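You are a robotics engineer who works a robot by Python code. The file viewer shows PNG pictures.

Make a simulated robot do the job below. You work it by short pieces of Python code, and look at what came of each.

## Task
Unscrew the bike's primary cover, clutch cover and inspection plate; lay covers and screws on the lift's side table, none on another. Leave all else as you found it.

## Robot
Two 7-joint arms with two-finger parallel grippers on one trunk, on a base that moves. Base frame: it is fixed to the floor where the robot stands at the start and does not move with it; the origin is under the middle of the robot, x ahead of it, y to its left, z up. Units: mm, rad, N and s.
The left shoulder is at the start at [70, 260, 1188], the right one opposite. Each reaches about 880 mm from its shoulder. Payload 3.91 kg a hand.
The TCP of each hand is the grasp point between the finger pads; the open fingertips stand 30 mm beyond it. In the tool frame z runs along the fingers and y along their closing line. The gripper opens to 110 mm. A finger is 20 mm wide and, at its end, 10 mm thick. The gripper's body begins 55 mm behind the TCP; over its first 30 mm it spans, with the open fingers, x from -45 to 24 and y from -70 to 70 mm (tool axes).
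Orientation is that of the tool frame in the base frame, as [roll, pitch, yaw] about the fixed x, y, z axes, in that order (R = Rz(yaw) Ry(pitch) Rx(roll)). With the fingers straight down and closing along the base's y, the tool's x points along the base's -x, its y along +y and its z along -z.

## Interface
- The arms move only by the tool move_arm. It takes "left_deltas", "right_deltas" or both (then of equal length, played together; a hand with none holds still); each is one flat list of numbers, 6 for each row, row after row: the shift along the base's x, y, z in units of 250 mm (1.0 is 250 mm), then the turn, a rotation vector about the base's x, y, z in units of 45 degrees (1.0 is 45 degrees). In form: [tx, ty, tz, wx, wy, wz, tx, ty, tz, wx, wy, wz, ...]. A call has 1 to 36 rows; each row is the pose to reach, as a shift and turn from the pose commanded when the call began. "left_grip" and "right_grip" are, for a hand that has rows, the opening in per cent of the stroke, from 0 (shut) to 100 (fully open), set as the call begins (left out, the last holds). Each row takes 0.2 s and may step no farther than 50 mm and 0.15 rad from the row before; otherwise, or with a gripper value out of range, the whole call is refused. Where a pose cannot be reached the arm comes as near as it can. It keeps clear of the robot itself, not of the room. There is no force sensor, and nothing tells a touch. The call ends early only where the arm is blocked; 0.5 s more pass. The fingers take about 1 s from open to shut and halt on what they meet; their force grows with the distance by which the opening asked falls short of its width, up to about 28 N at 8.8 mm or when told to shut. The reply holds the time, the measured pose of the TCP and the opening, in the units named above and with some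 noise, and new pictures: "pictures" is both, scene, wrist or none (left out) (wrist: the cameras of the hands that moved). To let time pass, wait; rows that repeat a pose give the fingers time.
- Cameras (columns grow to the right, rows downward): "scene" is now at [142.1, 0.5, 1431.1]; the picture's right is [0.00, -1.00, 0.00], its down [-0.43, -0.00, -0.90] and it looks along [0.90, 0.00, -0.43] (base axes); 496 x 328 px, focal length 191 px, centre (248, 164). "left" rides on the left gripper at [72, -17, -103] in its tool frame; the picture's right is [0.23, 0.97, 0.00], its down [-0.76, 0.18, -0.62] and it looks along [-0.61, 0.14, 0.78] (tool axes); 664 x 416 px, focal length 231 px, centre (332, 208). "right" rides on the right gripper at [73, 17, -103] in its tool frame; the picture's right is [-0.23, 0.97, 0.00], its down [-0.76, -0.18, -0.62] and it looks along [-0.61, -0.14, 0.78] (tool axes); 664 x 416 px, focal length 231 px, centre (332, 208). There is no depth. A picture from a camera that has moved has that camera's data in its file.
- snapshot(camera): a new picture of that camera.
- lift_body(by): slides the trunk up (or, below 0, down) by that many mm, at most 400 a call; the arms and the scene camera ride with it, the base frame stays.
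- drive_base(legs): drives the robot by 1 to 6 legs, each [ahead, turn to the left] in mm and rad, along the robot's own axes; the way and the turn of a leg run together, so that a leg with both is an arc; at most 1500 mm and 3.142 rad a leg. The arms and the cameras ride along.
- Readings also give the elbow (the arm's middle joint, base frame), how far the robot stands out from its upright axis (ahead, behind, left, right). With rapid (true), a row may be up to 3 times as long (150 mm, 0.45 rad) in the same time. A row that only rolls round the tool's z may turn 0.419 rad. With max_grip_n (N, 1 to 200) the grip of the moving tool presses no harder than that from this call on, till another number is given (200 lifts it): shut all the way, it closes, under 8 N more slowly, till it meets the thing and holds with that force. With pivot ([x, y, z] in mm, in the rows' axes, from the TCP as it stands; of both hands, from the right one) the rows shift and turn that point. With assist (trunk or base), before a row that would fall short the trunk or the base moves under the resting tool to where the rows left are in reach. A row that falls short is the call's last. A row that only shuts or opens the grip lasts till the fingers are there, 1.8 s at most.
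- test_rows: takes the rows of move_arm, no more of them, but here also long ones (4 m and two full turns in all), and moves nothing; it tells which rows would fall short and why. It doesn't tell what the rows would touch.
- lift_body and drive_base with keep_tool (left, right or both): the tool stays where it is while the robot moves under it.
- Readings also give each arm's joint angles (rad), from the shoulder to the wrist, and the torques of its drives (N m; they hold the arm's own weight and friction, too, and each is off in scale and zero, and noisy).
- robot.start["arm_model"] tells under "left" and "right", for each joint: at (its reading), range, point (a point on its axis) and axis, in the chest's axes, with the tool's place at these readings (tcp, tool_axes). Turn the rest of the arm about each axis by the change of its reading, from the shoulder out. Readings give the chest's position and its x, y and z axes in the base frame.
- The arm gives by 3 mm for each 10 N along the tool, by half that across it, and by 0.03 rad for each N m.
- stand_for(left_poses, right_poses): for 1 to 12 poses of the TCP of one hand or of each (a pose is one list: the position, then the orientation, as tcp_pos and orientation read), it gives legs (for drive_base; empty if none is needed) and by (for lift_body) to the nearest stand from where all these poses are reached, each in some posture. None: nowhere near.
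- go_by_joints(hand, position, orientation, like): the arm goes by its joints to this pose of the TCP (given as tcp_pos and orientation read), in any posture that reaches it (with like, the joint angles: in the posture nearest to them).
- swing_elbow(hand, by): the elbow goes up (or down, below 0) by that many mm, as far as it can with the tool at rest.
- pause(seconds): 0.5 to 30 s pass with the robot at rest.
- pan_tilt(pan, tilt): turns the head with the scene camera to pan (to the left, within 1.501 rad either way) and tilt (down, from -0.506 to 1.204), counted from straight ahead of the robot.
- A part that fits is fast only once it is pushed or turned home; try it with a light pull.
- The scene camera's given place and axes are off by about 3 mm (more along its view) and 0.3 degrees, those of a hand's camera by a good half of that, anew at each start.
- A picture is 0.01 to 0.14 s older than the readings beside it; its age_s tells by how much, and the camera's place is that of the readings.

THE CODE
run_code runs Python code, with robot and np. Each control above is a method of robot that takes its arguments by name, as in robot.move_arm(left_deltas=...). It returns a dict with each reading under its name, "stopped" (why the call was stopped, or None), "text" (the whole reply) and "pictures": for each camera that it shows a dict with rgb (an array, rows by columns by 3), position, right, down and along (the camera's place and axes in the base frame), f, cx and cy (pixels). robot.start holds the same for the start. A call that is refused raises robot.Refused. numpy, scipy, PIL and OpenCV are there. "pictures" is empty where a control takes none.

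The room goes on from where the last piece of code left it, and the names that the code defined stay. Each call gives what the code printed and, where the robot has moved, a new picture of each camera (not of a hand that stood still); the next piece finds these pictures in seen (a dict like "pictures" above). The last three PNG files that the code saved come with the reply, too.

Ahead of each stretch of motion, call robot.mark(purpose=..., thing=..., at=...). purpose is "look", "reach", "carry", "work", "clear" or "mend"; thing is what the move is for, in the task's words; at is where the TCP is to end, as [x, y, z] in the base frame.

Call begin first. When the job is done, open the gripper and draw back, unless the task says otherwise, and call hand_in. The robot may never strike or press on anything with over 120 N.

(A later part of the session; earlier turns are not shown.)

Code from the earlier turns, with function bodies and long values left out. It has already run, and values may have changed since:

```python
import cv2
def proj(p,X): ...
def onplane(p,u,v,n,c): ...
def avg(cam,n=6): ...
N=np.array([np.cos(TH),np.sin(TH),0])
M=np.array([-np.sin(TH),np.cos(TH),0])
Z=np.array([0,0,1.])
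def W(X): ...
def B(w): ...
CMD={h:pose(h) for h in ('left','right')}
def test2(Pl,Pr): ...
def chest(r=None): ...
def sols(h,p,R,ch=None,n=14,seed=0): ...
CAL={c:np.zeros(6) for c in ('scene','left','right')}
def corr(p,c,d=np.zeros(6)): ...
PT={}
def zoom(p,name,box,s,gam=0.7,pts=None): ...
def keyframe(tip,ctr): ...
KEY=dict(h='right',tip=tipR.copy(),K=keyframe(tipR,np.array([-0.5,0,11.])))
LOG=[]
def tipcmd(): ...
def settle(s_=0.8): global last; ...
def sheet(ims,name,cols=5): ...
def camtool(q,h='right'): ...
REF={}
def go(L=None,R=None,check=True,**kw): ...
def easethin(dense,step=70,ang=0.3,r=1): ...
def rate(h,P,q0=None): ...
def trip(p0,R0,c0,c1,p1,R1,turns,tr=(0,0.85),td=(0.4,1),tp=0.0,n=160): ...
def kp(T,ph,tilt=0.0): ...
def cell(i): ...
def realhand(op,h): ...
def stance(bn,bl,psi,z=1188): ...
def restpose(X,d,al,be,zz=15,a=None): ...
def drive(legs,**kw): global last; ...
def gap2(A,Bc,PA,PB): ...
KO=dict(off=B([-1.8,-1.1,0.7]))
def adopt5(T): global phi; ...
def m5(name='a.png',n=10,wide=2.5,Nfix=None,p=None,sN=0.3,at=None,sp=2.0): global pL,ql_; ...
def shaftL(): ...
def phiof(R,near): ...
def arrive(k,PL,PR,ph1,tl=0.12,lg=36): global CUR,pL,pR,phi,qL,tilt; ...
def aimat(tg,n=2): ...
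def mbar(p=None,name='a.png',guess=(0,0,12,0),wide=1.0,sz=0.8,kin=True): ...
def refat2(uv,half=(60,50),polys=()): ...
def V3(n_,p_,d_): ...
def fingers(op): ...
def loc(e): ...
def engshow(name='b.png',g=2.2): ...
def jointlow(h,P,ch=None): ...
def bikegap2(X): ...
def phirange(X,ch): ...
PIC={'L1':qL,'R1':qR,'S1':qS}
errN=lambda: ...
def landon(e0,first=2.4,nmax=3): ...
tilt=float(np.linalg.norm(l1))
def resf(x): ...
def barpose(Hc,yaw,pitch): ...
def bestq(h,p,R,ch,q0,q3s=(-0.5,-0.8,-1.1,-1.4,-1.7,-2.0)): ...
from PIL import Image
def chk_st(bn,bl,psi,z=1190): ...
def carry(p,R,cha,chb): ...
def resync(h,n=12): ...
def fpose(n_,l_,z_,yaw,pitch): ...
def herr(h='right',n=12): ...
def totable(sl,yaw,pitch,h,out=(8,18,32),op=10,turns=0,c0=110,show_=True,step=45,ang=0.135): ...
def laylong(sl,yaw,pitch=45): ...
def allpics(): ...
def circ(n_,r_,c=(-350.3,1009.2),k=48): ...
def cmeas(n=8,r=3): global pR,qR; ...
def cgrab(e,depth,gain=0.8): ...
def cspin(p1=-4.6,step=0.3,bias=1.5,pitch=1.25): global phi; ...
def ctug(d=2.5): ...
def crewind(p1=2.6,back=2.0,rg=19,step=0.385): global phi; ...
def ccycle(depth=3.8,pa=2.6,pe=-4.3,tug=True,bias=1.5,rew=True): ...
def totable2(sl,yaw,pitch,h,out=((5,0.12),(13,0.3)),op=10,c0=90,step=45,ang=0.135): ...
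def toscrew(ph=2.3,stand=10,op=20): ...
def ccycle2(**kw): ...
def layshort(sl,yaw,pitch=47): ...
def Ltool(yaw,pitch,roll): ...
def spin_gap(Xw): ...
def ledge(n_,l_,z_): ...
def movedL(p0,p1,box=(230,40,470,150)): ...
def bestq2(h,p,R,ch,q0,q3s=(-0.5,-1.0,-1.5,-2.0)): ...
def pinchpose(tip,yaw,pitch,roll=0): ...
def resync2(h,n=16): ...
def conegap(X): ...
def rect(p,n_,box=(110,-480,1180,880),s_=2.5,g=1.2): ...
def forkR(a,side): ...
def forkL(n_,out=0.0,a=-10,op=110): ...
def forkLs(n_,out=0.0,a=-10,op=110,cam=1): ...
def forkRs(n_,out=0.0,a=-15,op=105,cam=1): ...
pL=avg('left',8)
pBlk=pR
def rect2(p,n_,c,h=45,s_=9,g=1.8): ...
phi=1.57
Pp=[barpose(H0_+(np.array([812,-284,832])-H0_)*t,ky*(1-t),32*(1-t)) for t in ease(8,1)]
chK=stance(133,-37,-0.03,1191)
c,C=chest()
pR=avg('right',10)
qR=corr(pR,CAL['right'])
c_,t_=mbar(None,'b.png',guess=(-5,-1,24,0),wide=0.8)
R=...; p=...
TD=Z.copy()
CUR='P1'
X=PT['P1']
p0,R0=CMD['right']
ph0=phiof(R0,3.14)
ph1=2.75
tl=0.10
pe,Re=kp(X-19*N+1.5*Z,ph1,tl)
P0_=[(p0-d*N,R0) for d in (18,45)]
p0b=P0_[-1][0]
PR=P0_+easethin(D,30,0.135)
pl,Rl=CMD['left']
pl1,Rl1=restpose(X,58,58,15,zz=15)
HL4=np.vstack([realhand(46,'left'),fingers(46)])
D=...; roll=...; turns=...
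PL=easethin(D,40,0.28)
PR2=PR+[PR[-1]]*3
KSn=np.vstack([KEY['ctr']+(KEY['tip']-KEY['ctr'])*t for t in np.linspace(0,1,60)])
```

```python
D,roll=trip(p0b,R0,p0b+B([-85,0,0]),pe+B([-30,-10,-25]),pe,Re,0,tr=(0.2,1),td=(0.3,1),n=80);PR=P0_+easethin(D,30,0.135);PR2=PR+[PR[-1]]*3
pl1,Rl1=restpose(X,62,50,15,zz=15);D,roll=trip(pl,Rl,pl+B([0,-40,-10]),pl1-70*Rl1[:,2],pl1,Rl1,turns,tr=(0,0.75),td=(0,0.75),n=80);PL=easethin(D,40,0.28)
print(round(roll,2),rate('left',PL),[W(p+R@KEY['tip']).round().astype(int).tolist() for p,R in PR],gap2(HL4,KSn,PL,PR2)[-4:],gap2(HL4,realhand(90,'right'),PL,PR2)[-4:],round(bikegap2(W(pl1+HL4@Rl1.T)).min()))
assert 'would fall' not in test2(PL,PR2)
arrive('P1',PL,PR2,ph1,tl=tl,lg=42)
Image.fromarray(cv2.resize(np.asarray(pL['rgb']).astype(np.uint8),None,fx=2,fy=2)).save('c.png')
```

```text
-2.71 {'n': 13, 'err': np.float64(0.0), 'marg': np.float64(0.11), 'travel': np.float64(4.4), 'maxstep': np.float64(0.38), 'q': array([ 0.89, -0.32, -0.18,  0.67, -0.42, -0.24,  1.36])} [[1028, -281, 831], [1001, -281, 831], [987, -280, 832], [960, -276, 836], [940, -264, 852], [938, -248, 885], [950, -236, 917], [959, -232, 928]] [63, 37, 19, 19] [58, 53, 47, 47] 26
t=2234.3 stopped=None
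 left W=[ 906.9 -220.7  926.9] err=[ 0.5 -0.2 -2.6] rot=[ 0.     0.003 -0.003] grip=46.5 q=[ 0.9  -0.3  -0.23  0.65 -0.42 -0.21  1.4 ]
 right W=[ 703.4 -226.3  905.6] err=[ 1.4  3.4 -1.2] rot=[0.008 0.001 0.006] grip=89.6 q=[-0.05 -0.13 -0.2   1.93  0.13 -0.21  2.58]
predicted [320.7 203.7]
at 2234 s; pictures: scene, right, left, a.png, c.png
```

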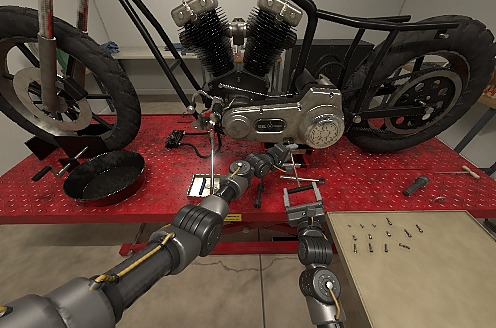

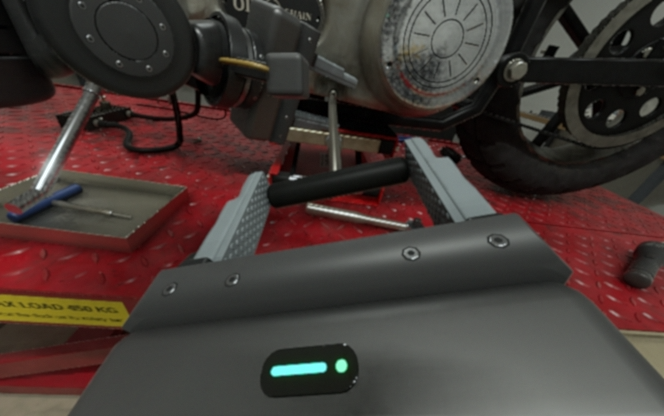

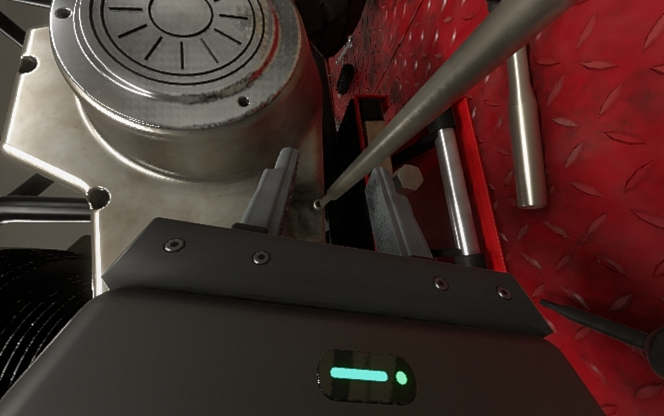

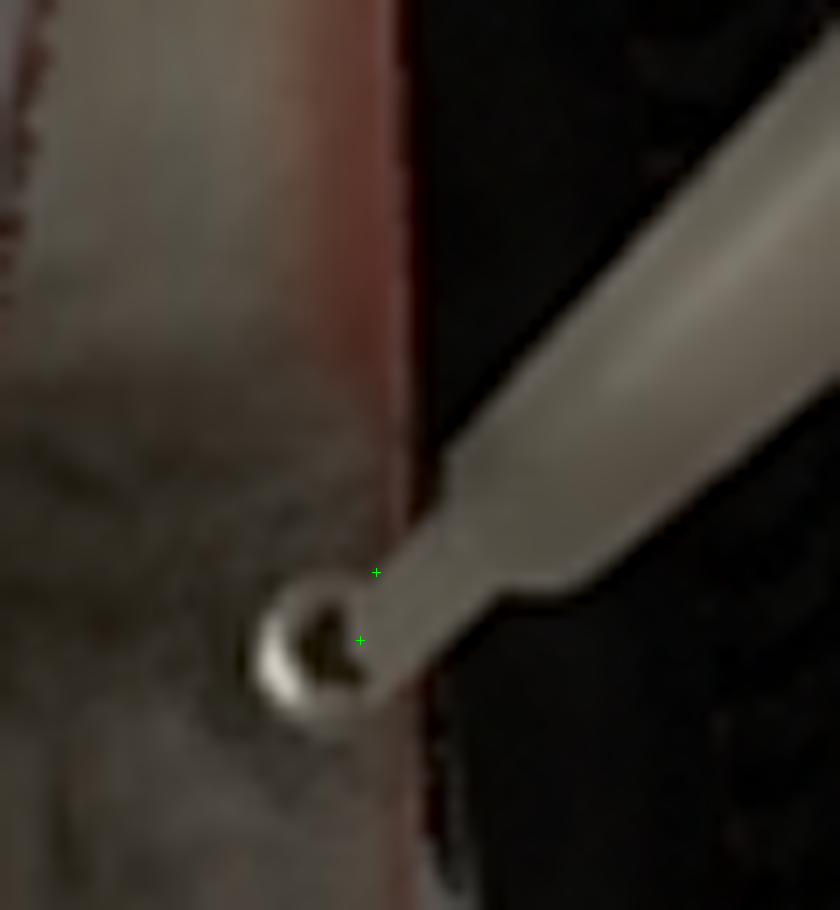

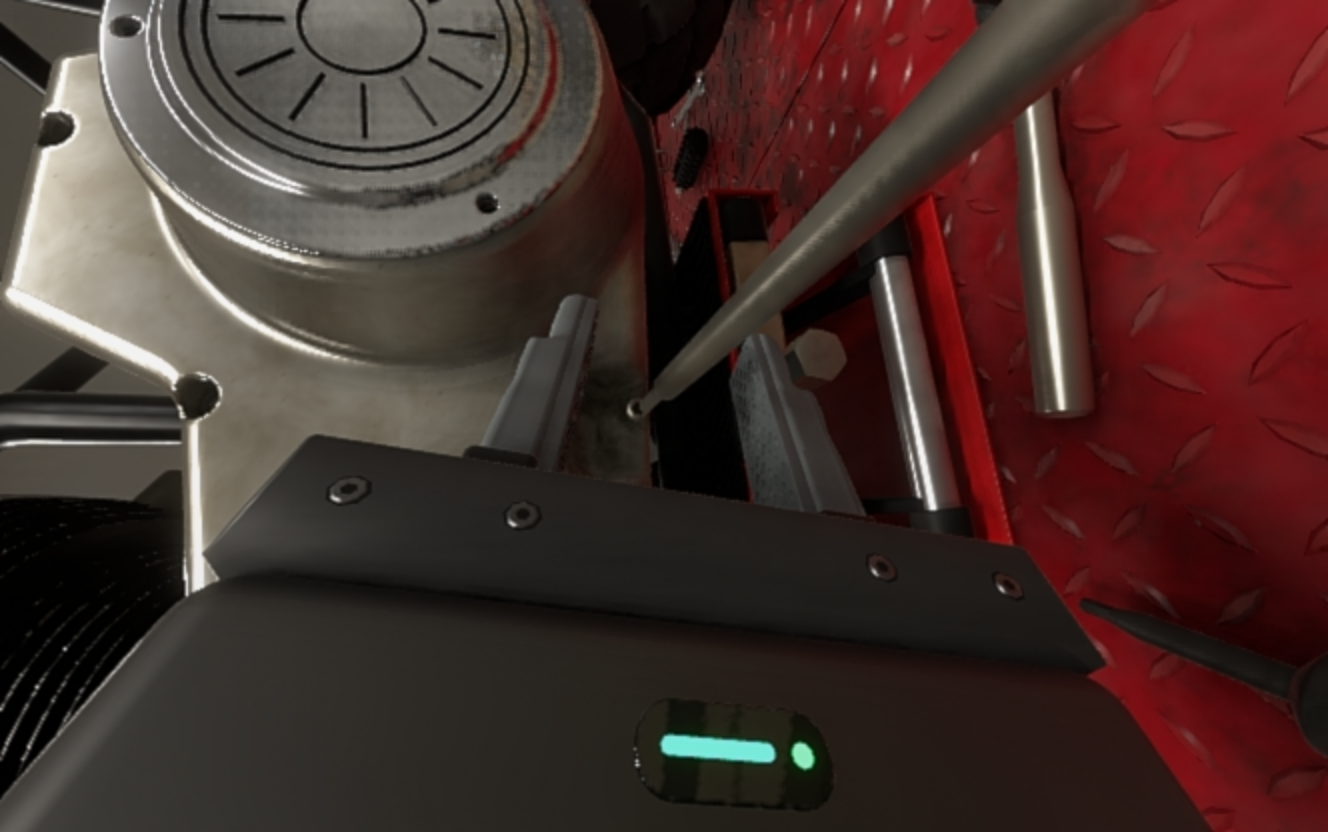

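```python
POLY1=[[(78,125),(110,135),(175,168),(245,165),(245,190),(150,205),(85,212)],[(316,105),(332,105),(332,165),(316,172)],[(300,213),(332,215),(332,238),(300,234)],[(305,196),(317,196),(317,212),(305,212)]]
refat2((318.3,204.6),polys=POLY1)
KO['off']=np.zeros(3);e=m5(p=pL,wide=5,sp=5,at=[-18.6,*W(tipcmd()-PT[CUR])[1:]],name='c.png');print(loc(e));shaftL()
```

```text
ref shift [-2.4  0.9]
mask 3693
t 2234.3 phi 2.75 tip [-18.64   2.89  -1.03] cmd [-19.   -0.    1.5] axis [0.008 0.096] score 36 err [ 1.4  3.4 -1.2] scale 0.00 tq [6.98, -5.21, -2.94, 7.89, -0.56, 1.04, 0.25]
[-18.64  -2.89  -1.03]
shaft in left tool [ 0.   4.5 11. ] [-0.783 -0.094  0.615] tip is 44 ahead
at 2234 s; pictures: b.png, c.png
```

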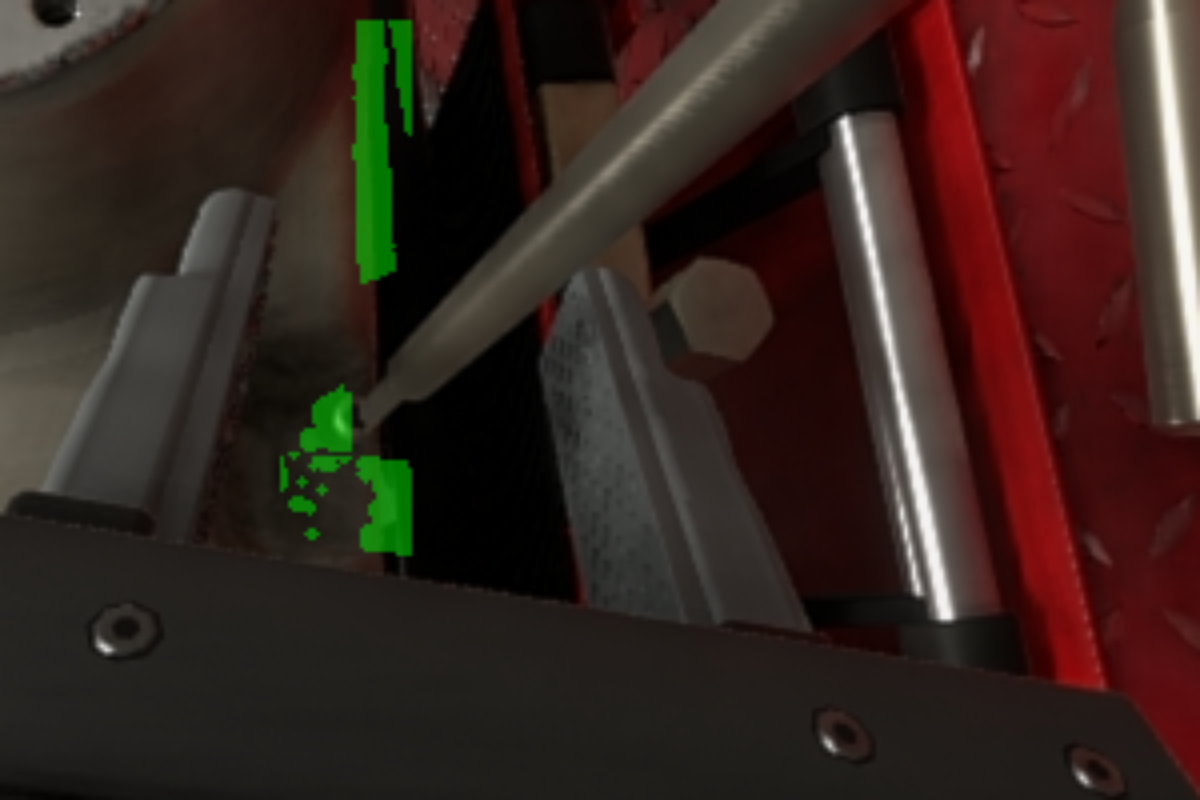

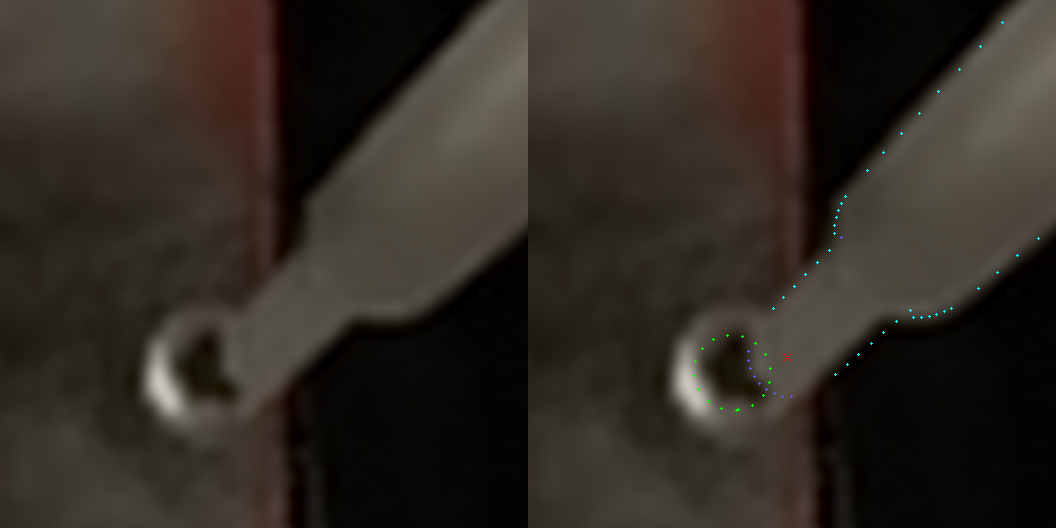

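```python
aimat(W(-4.5*N+1.5*TD),4);e=m5(at=W(-4.5*N+1.5*TD),wide=3,sp=3);print(loc(e))
robot.mark(purpose='work',thing='primary cover screw P1',at=[float(x) for x in kp(PT[CUR],0.0)[0]])
KO['off']=np.zeros(3);l=loc(e);assert abs(l[1])<2.5 and -0.5<l[2]<3.8
e0=errN();T0=tipcmd();dp,dd=-0.7*l[1],0.7*(1.5-l[2])
go(R=[kp(T0+V3(*d),phi,tilt) for d in ([1.4,dp,dd],[4.0,dp+0.1,dd-0.1],[5.6,dp+0.1,dd-0.1])],quiet=True);settle(0.5);print('err',e0.round(1),errN().round(1))
if errN()<e0-0.9 or landon(e0,first=1.4):
    e=m5(at=W(1.5*TD+0.3*N),wide=2,sp=3,name='b.png');print(loc(e))
```

```text
tip in tool [ -6.2  -7.4 257.5]
t 2236.0 phi 2.75 tip [-4.52 -1.97  1.19] cmd [-4.9 -0.   1.5] axis [-0.011  0.102] score 36 err [-0.1  2.2 -1.2] scale 0.10 tq [7.25, -5.91, -2.96, 7.9, -0.66, 1.02, 0.27]
[-4.52  1.97  1.19]
err -0.1 -1.6
t 2237.4 phi 2.75 tip [0.29 0.04 2.84] cmd [0.7 1.3 1.6] axis [-0.008  0.109] score 36 err [-1.6  3.   0.6] scale -0.38 tq [8.85, -5.99, -2.82, 7.81, -0.52, 1.04, 0.23]
[ 0.29 -0.04  2.84]
at 2237 s; pictures: scene, right, a.png, b.png
```

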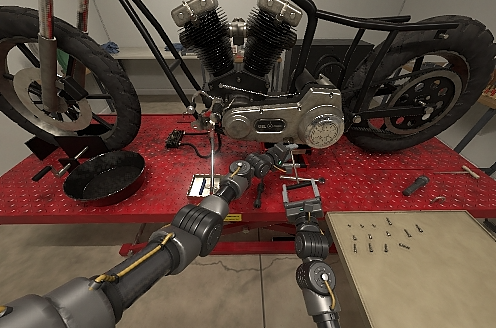

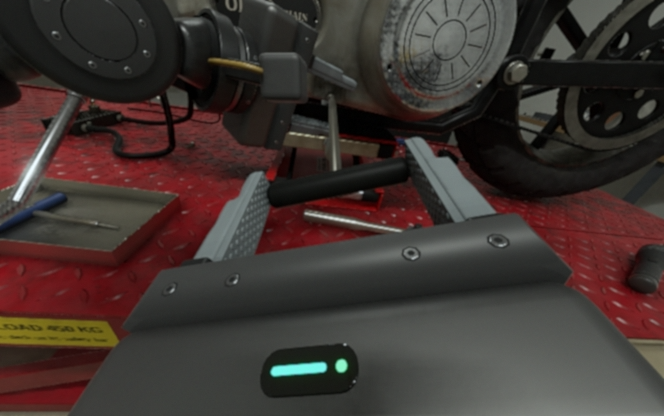

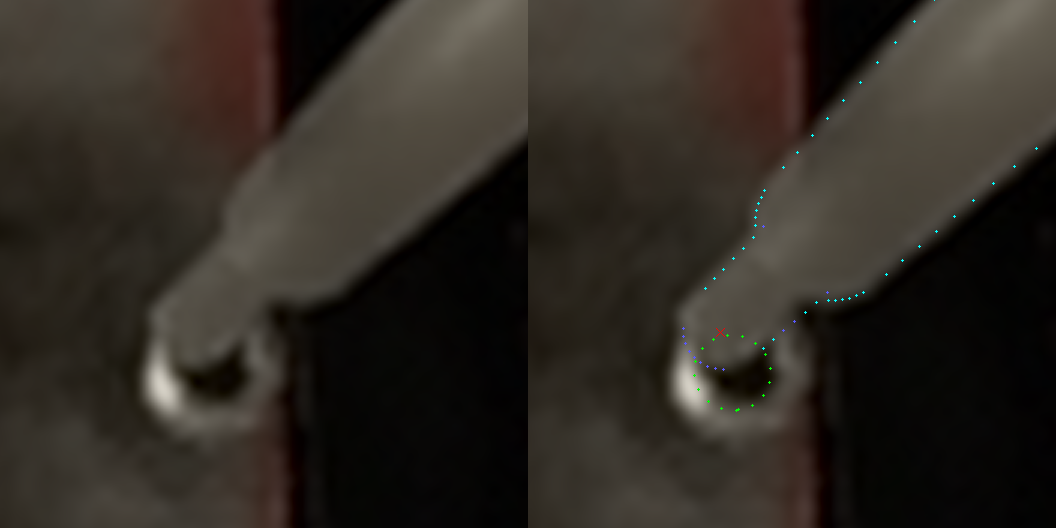

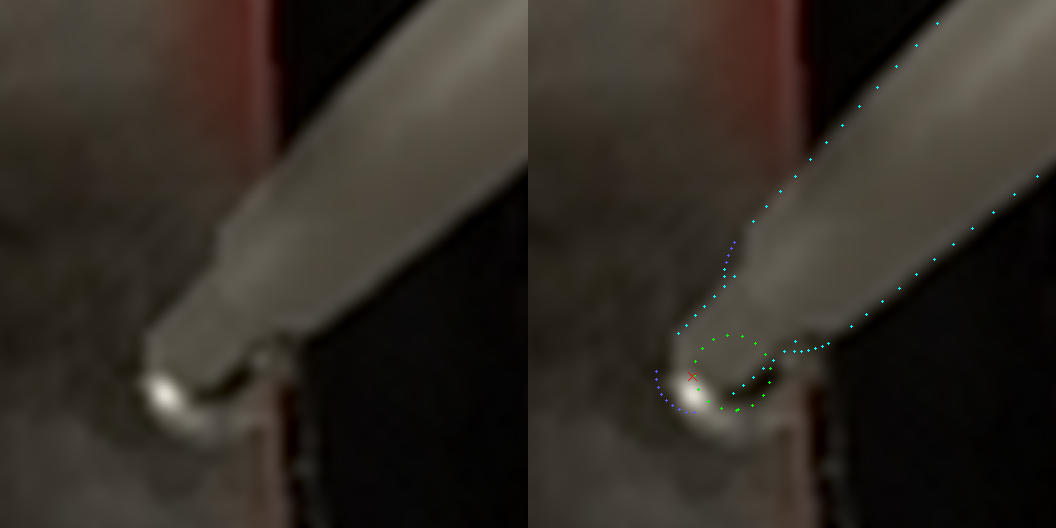

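```python
Lp=[l for l in LOG if l.get('cur')=='P1' and l['t']<2000]
for l in Lp[:1]+Lp[-4:]: print(l['t'],round(l['phi'],3),W(l['T']-B([985.1,-231.6,926.5])).round(1))
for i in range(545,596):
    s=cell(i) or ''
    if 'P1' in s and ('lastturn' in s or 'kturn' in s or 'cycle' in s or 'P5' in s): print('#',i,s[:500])
def hexang(pics):
    X=PT['P1'];return [rect2(q,X@N,W(X)[1:],h=8,s_=30,g=2.2) for q in pics]
sheet(hexang([corr(pBlk,CAL['right'])][:0]+[PIC['Rjack']][:0]+[REF['left']['q']]),'a.png',1)
```

```text
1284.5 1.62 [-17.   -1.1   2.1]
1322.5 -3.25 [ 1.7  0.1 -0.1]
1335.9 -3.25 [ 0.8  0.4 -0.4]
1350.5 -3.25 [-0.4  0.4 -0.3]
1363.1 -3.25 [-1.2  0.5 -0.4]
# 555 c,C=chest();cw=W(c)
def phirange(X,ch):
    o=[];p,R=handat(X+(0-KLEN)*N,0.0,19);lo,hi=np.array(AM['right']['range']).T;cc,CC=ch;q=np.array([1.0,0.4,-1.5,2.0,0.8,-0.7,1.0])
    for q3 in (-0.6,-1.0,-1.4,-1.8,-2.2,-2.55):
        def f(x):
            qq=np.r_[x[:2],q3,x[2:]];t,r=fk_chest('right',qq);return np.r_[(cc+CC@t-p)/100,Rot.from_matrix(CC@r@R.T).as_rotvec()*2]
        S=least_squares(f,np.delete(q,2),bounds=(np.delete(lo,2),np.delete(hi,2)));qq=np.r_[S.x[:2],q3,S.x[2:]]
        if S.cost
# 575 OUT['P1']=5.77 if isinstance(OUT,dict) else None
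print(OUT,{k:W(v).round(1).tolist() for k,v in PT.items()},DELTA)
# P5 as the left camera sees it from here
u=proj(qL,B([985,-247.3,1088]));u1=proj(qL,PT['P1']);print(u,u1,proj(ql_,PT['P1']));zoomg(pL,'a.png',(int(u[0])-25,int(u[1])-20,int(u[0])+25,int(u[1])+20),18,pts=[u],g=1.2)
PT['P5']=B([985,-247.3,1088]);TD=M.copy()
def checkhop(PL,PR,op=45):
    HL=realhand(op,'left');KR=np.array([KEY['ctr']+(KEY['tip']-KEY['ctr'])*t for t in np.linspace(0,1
at 2237 s; pictures: a.png
```

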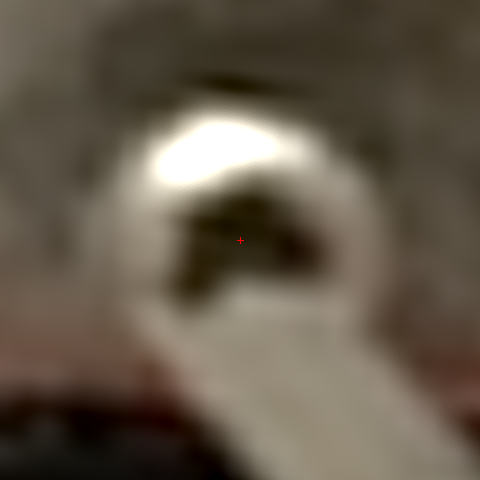

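```python
T0=tipcmd();go(R=[kp(T0+V3(0,0,-0.3*t),phi+(3.08-phi)*t,tilt) for t in (0.35,0.7,1.0)],quiet=True);phi=3.08;settle(0.5)
e=m5(at=W(2.0*TD+0.3*N),wide=3,sp=3,name='b.png');print(loc(e))
l=loc(e);assert abs(l[1])<2.2 and l[2]>0
T0=tipcmd();go(R=[kp(T0+V3(*d),phi,tilt) for d in ([0,-0.35*l[1],-0.8],[0.2,-0.5*l[1],-2.5],[0.3,-0.5*l[1],-4.2],[0.3,-0.5*l[1],-5.2])],quiet=True);settle(0.5);e=m5(at=[0.8,0,0],wide=4,sp=4);print(loc(e))
```

```text
t 2238.8 phi 3.08 tip [ 0.28 -1.62  1.63] cmd [0.7 1.3 1.3] axis [-0.016  0.106] score 34 err [-2.7  2.5 -0.8] scale -0.38 tq [8.68, -5.96, -3.22, 7.28, -1.1, 0.82, 0.27]
[0.28 1.62 1.63]
t 2240.4 phi 3.08 tip [ 0.78 -1.74  1.04] cmd [ 1.   2.1 -3.9] axis [-0.019  0.124] score 33 err [-1.   2.2 -0.5] scale -0.38 tq [8.26, -5.93, -3.17, 7.08, -1.02, 0.63, 0.26]
[0.78 1.74 1.04]
at 2240 s; pictures: scene, right, b.png, a.png
```

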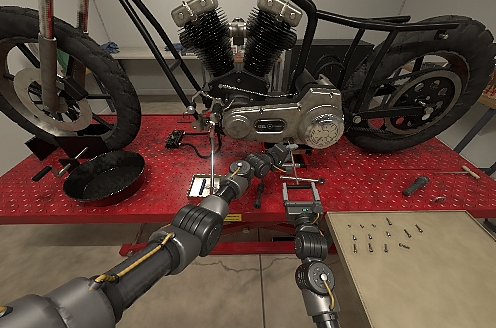

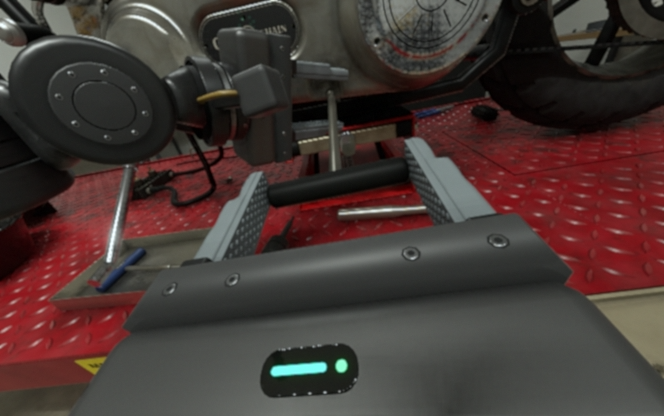

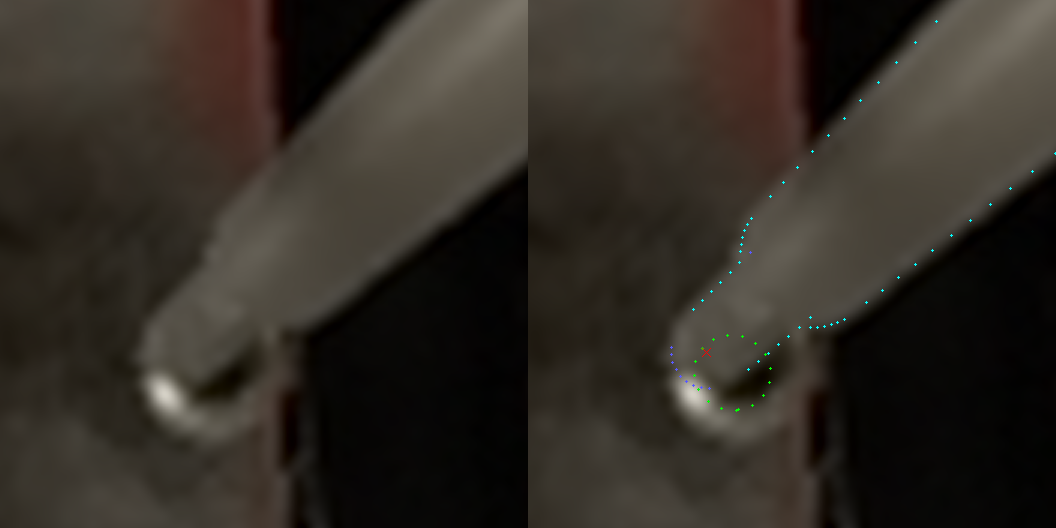

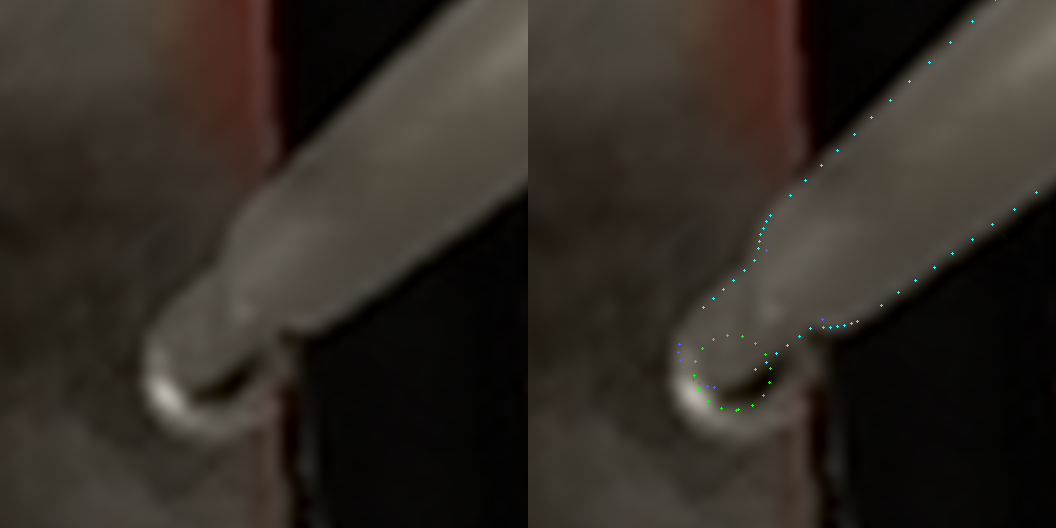

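```python
T0=tipcmd();go(R=[kp(T0+B([-2.0,0,0]),phi,tilt),kp(T0+B([-4.0,0,0]),phi,tilt)],quiet=True);settle(0.5)
def tipn(): return (tipcmd()-PT[CUR])@N+errN()+0.9
print('n est',tipn().round(1));e=m5(at=[-2.2,-1,0],wide=3,sp=3,name='b.png');print(loc(e));e0=errN()
T=LOG[-1]['T'];adopt5(T-((T-tipcmd())@N)*N);T0=tipcmd();print(W(T0-PT[CUR]).round(1))
Tg=PT[CUR]+B([(T0-PT[CUR])@N,0,0.8]);go(R=[kp(T0+(Tg-T0)*t,phi,tilt) for t in (0.5,1)],quiet=True);settle(0.5)
e=m5(at=[-2.2,0,0.8],wide=3,sp=3);print(loc(e))
```

```text
n est -1.5
t 2241.9 phi 3.08 tip [-2.22  0.77 -0.45] cmd [-3.   2.1 -3.9] axis [-0.009  0.119] score 32 err [ 0.6  2.5 -0.2] scale 0.11 tq [7.54, -5.72, -2.98, 7.88, -0.61, 1.04, 0.26]
[-2.22 -0.77 -0.45]
tip in tool [ -2.9  -5.9 257.9]
[-3.   0.8 -0.5]
t 2243.1 phi 3.08 tip [-2.22 -0.2  -0.71] cmd [-3.  -0.   0.8] axis [-0.004  0.098] score 33 err [0.2 3.1 0.1] scale 0.10 tq [7.66, -5.31, -2.9, 7.86, -0.62, 1.06, 0.26]
[-2.22  0.2  -0.71]
at 2243 s; pictures: scene, right, b.png, a.png
```

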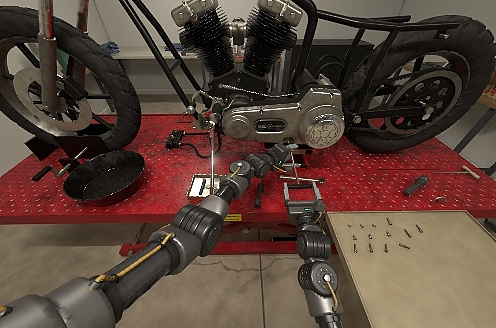

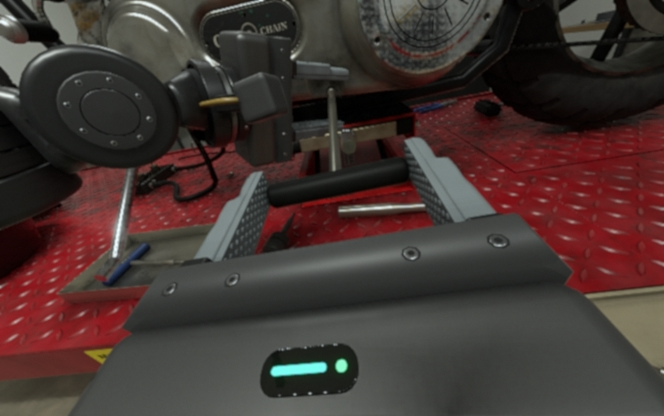

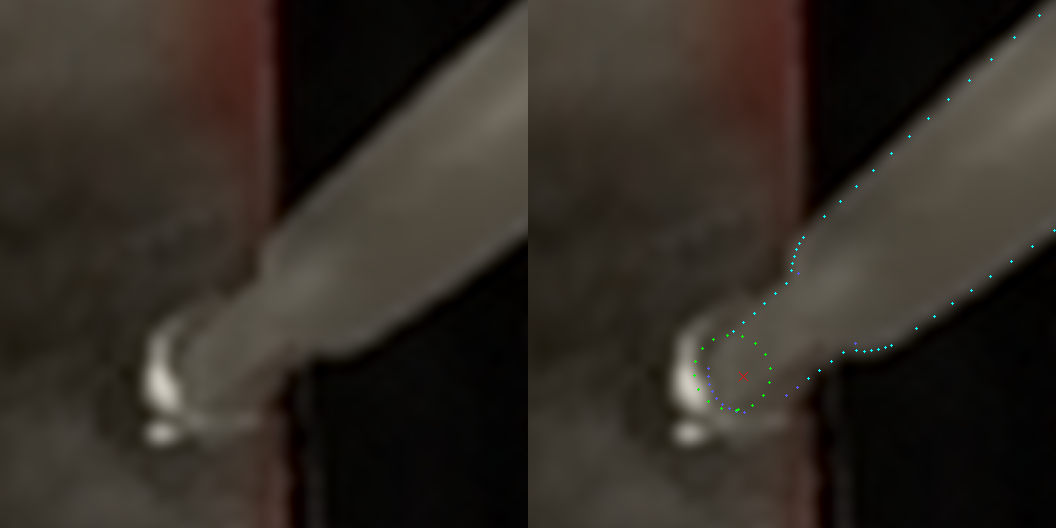

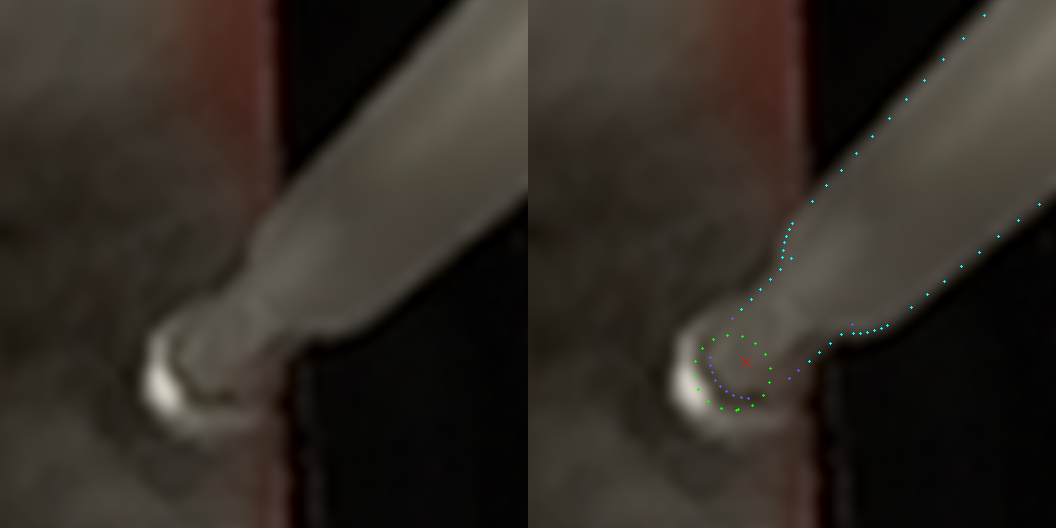

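```python
T0=tipcmd();go(R=[kp(T0+B(d),phi,tilt) for d in ([1.5,0.1,0.6],[3.2,0.1,0.9],[4.6,0.1,0.9])],quiet=True);settle(0.4)
e=m5(at=[0.6,0,0],wide=3,sp=3,name='b.png');print(loc(e))
if np.hypot(e[1],e[2])<1.2:
    T0=tipcmd();go(R=[kp(T0+B(d),phi+a,t) for d,a,t in (([0.7,0,0],-0.03,0.08),([1.4,0,0.2],-0.08,0.06),([2.4,0,0.4],-0.03,0.04),([3.5,0,0.6],-0.08,0.02),([4.6,0,0.8],-0.05,0.0))],quiet=True);tilt=0.0;phi-=0.05;settle(0.5)
    e=m5(at=[3.5,0,0],wide=3,sp=3,sN=1.0);print(loc(e));shaftL();engshow('c.png',g=2.6)
```

```text
Traceback (most recent call last):
  File "code741", line 1, in <module>
    T0=tipcmd();go(R=[kp(T0+B(d),phi,tilt) for d in ([1.5,0.1,0.6],[3.2,0.1,0.9],[4.6,0.1,0.9])],quiet=True);settle(0.4)
                                                                                                             ~~~~~~^^^^^
  File "code99", line 4, in settle
    last=robot.pause(seconds=s_)
Refused: 0.4 is not a number from 0.5 to 30
at 2244 s; pictures: scene
```

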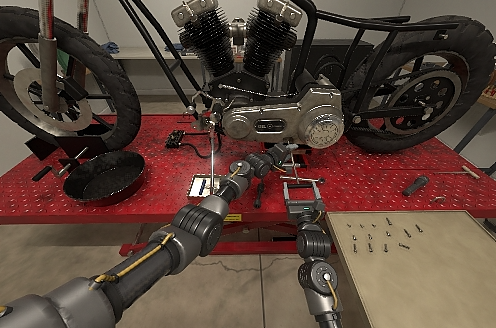

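```python
e=m5(at=[0.6,0,0],wide=3,sp=3,name='b.png');print(loc(e))
if np.hypot(e[1],e[2])<1.2:
    T0=tipcmd();go(R=[kp(T0+B(d),phi+a,t) for d,a,t in (([0.7,0,0],-0.03,0.08),([1.4,0,0.2],-0.08,0.06),([2.4,0,0.4],-0.03,0.04),([3.5,0,0.6],-0.08,0.02),([4.6,0,0.8],-0.05,0.0))],quiet=True);tilt=0.0;phi-=0.05;settle(0.5)
    e=m5(at=[3.5,0,0],wide=3,sp=3,sN=1.0);print(loc(e));shaftL();engshow('c.png',g=2.6)
```

```text
t 2244.2 phi 3.08 tip [ 0.58  0.28 -0.82] cmd [1.6 0.1 1.7] axis [-0.004  0.096] score 32 err [-3.4  2.  -1.9] scale -0.67 tq [9.6, -5.31, -2.41, 7.69, -0.41, 0.98, 0.25]
[ 0.58 -0.28 -0.82]
t 2246.3 phi 3.03 tip [ 3.43  0.74 -0.66] cmd [6.2 0.1 2.5] axis [-0.   -0.01] score 36 err [-6.   3.1  0.5] scale -1.62 tq [11.36, -6.04, -2.19, 5.89, -0.86, 1.2, 0.24]
[ 3.43 -0.74 -0.66]
shaft in left tool [ 0.  -1.  11.5] [-0.765  0.006  0.645] tip is 66 ahead
at 2246 s; pictures: scene, right, b.png, a.png, c.png
```

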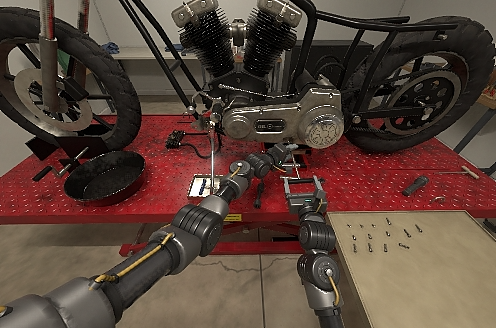

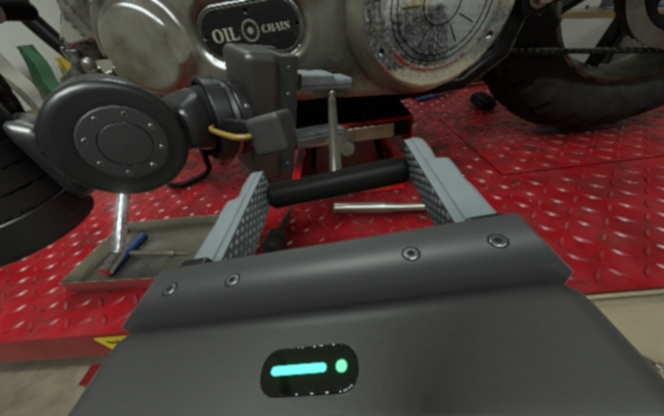

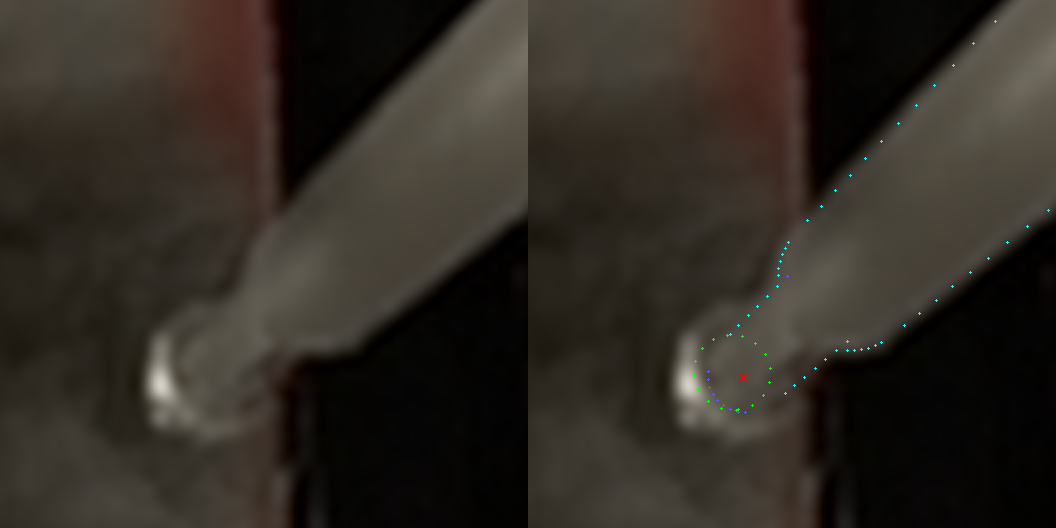

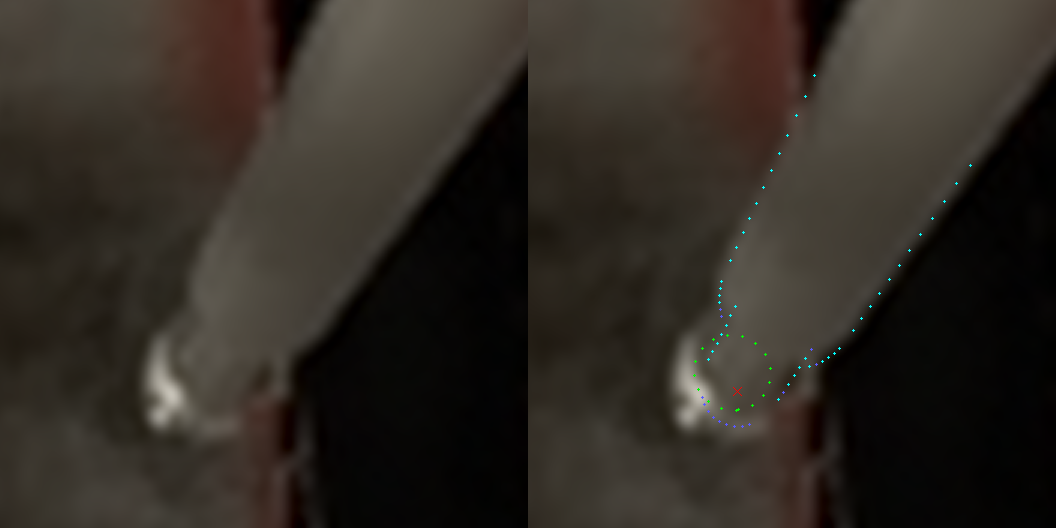

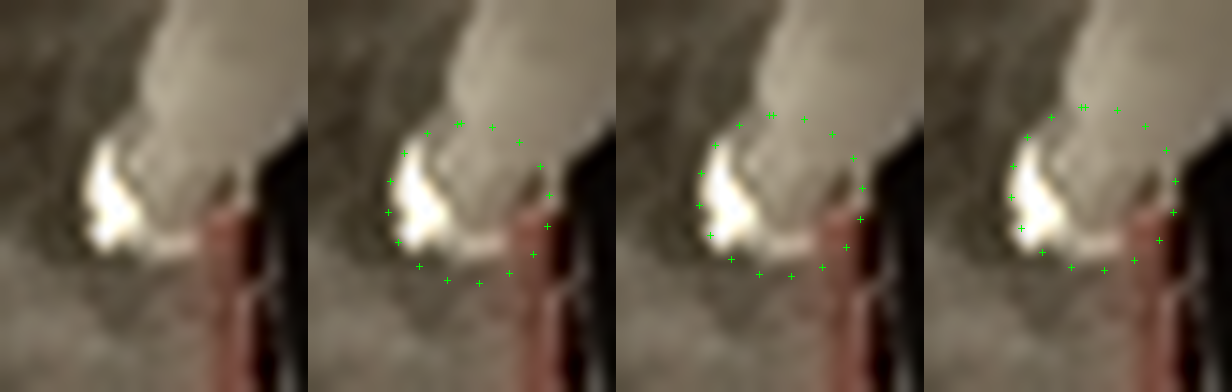

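```python
X=PT[CUR];ph_a=phi
P=[kp(X+B([3.0,0.1,2.5]),ph_a,0.0)]+[kp(X+B([2.6,0.1-0.3*t,2.5+2.0*t]),ph_a+(1.93-ph_a)*t,0.0) for t in np.linspace(0,1,10)[1:]]
go(R=P,quiet=True);phi=1.93;settle(0.5)
e=m5(at=[0.8,0,0],wide=3,sp=3,sN=0.5);print(loc(e));engshow('c.png',g=2.6)
```

```text
t 2249.1 phi 1.93 tip [ 0.76 -0.36  1.9 ] cmd [ 2.6 -0.2  4.5] axis [-0.005 -0.005] score 41 err [-4.3  2.7 -0.9] scale -0.62 tq [10.46, -4.22, -0.86, 7.47, -0.59, 1.42, 0.29]
[0.76 0.36 1.9 ]
at 2249 s; pictures: scene, right, a.png, c.png
```

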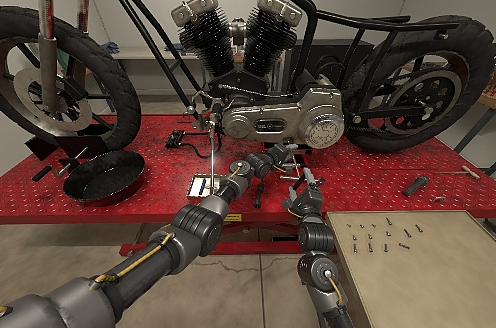

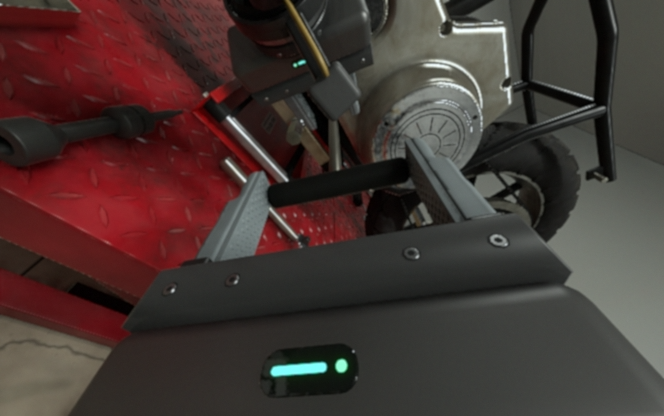

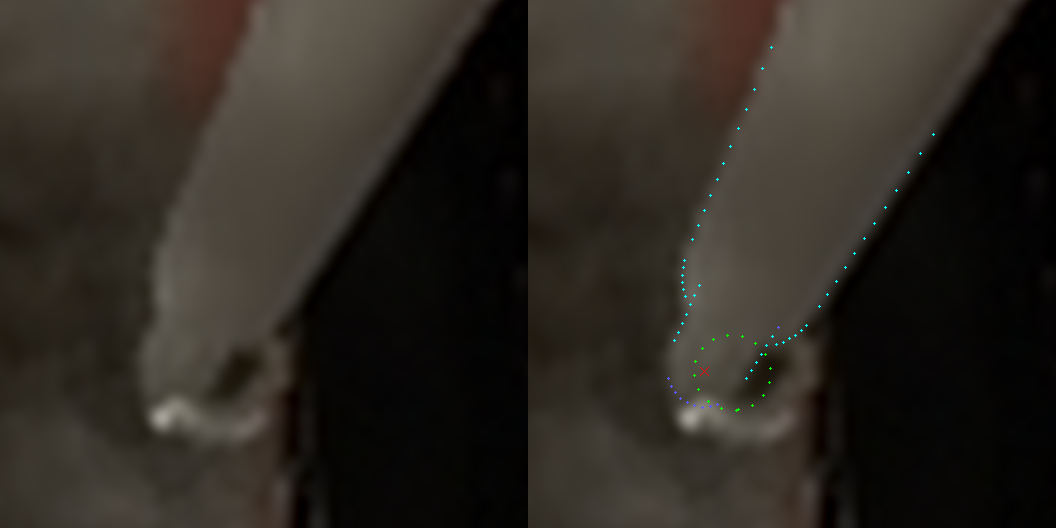

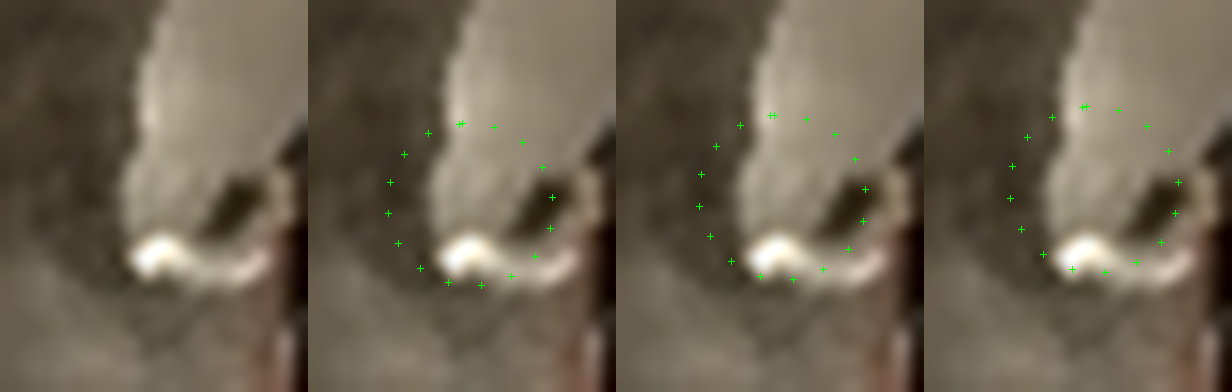

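```python
TD=Z.copy();P=[kp(X+B([2.0-0.4*t,-0.2,4.5-1.5*t]),1.93+0.07*t,0.12*t) for t in (0.25,0.5,0.75,1.0)];tilt=0.12;phi=2.0
go(R=P+[kp(X+B([1.6+dn,-0.2+0.2*min(1,-dd/3),3.0+dd]),phi,tilt) for dn,dd in ((0,-1.2),(0.2,-3.2),(0.3,-5.2),(0.3,-6.8))],quiet=True);settle(0.5)
e=m5(at=[0.8,0,0],wide=4,sp=4);print(loc(e));engshow('c.png',g=2.6)
```

```text
t 2251.7 phi 2.00 tip [ 0.78 -1.14  2.34] cmd [ 1.9  0.  -3.8] axis [-0.004  0.145] score 33 err [-1.8  2.5  0.5] scale -0.71 tq [8.58, -4.68, -1.27, 6.41, -0.39, 0.18, 0.27]
[0.78 1.14 2.34]
at 2252 s; pictures: scene, right, a.png, c.png
```

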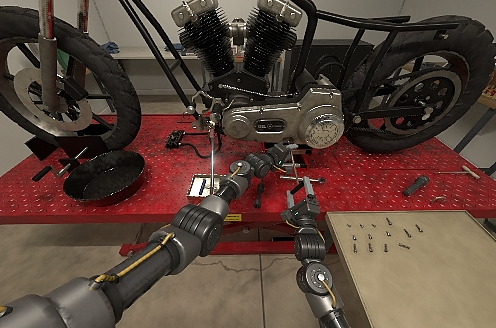

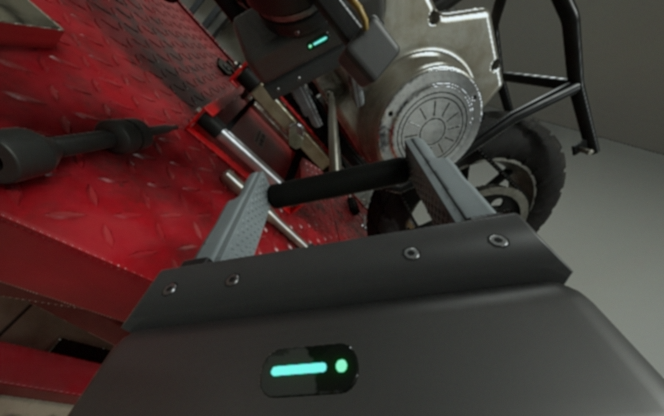

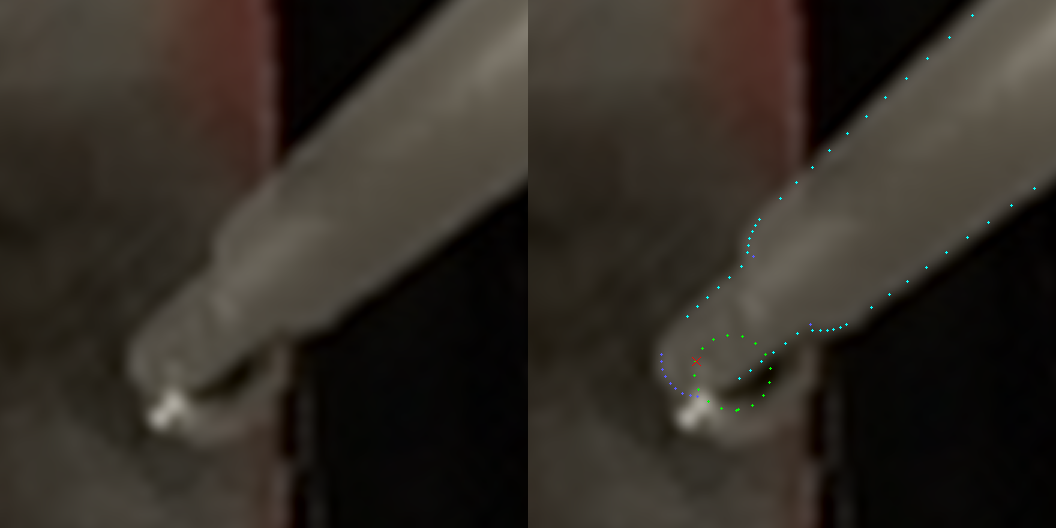

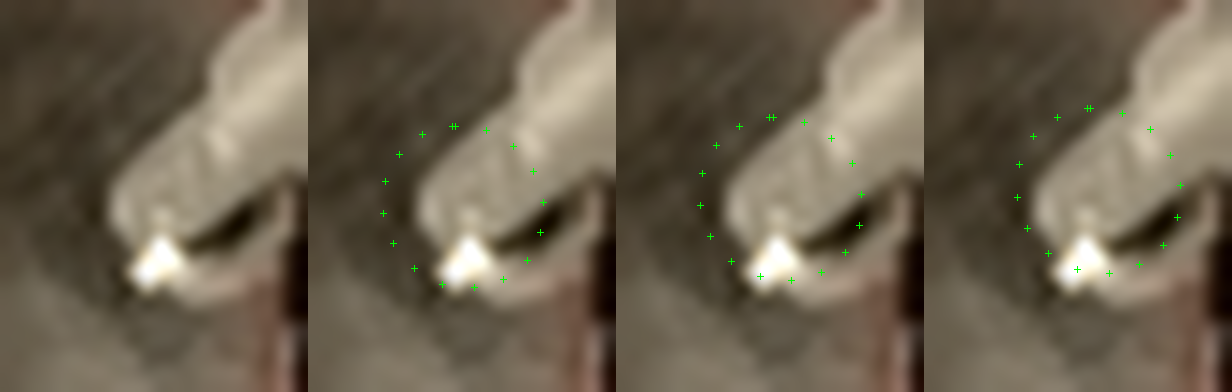

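```python
T0=tipcmd();go(R=[kp(T0+B(d),phi,tilt) for d in ([-0.7,0.7,-0.3],[-1.2,1.2,-0.6])],quiet=True);settle(0.5);e=m5(at=[0.6,0,0.8],wide=4,sp=4,name='b.png');print(loc(e));engshow('c.png',g=2.6)
```

```text
t 2252.8 phi 2.00 tip [ 0.58 -0.35 -0.87] cmd [ 0.7  1.2 -4.4] axis [-0.007  0.135] score 31 err [-0.7  1.6 -0. ] scale -0.50 tq [9.02, -5.0, -1.78, 6.99, -0.7, 0.5, 0.25]
[ 0.58  0.35 -0.87]
at 2253 s; pictures: scene, b.png, c.png
```

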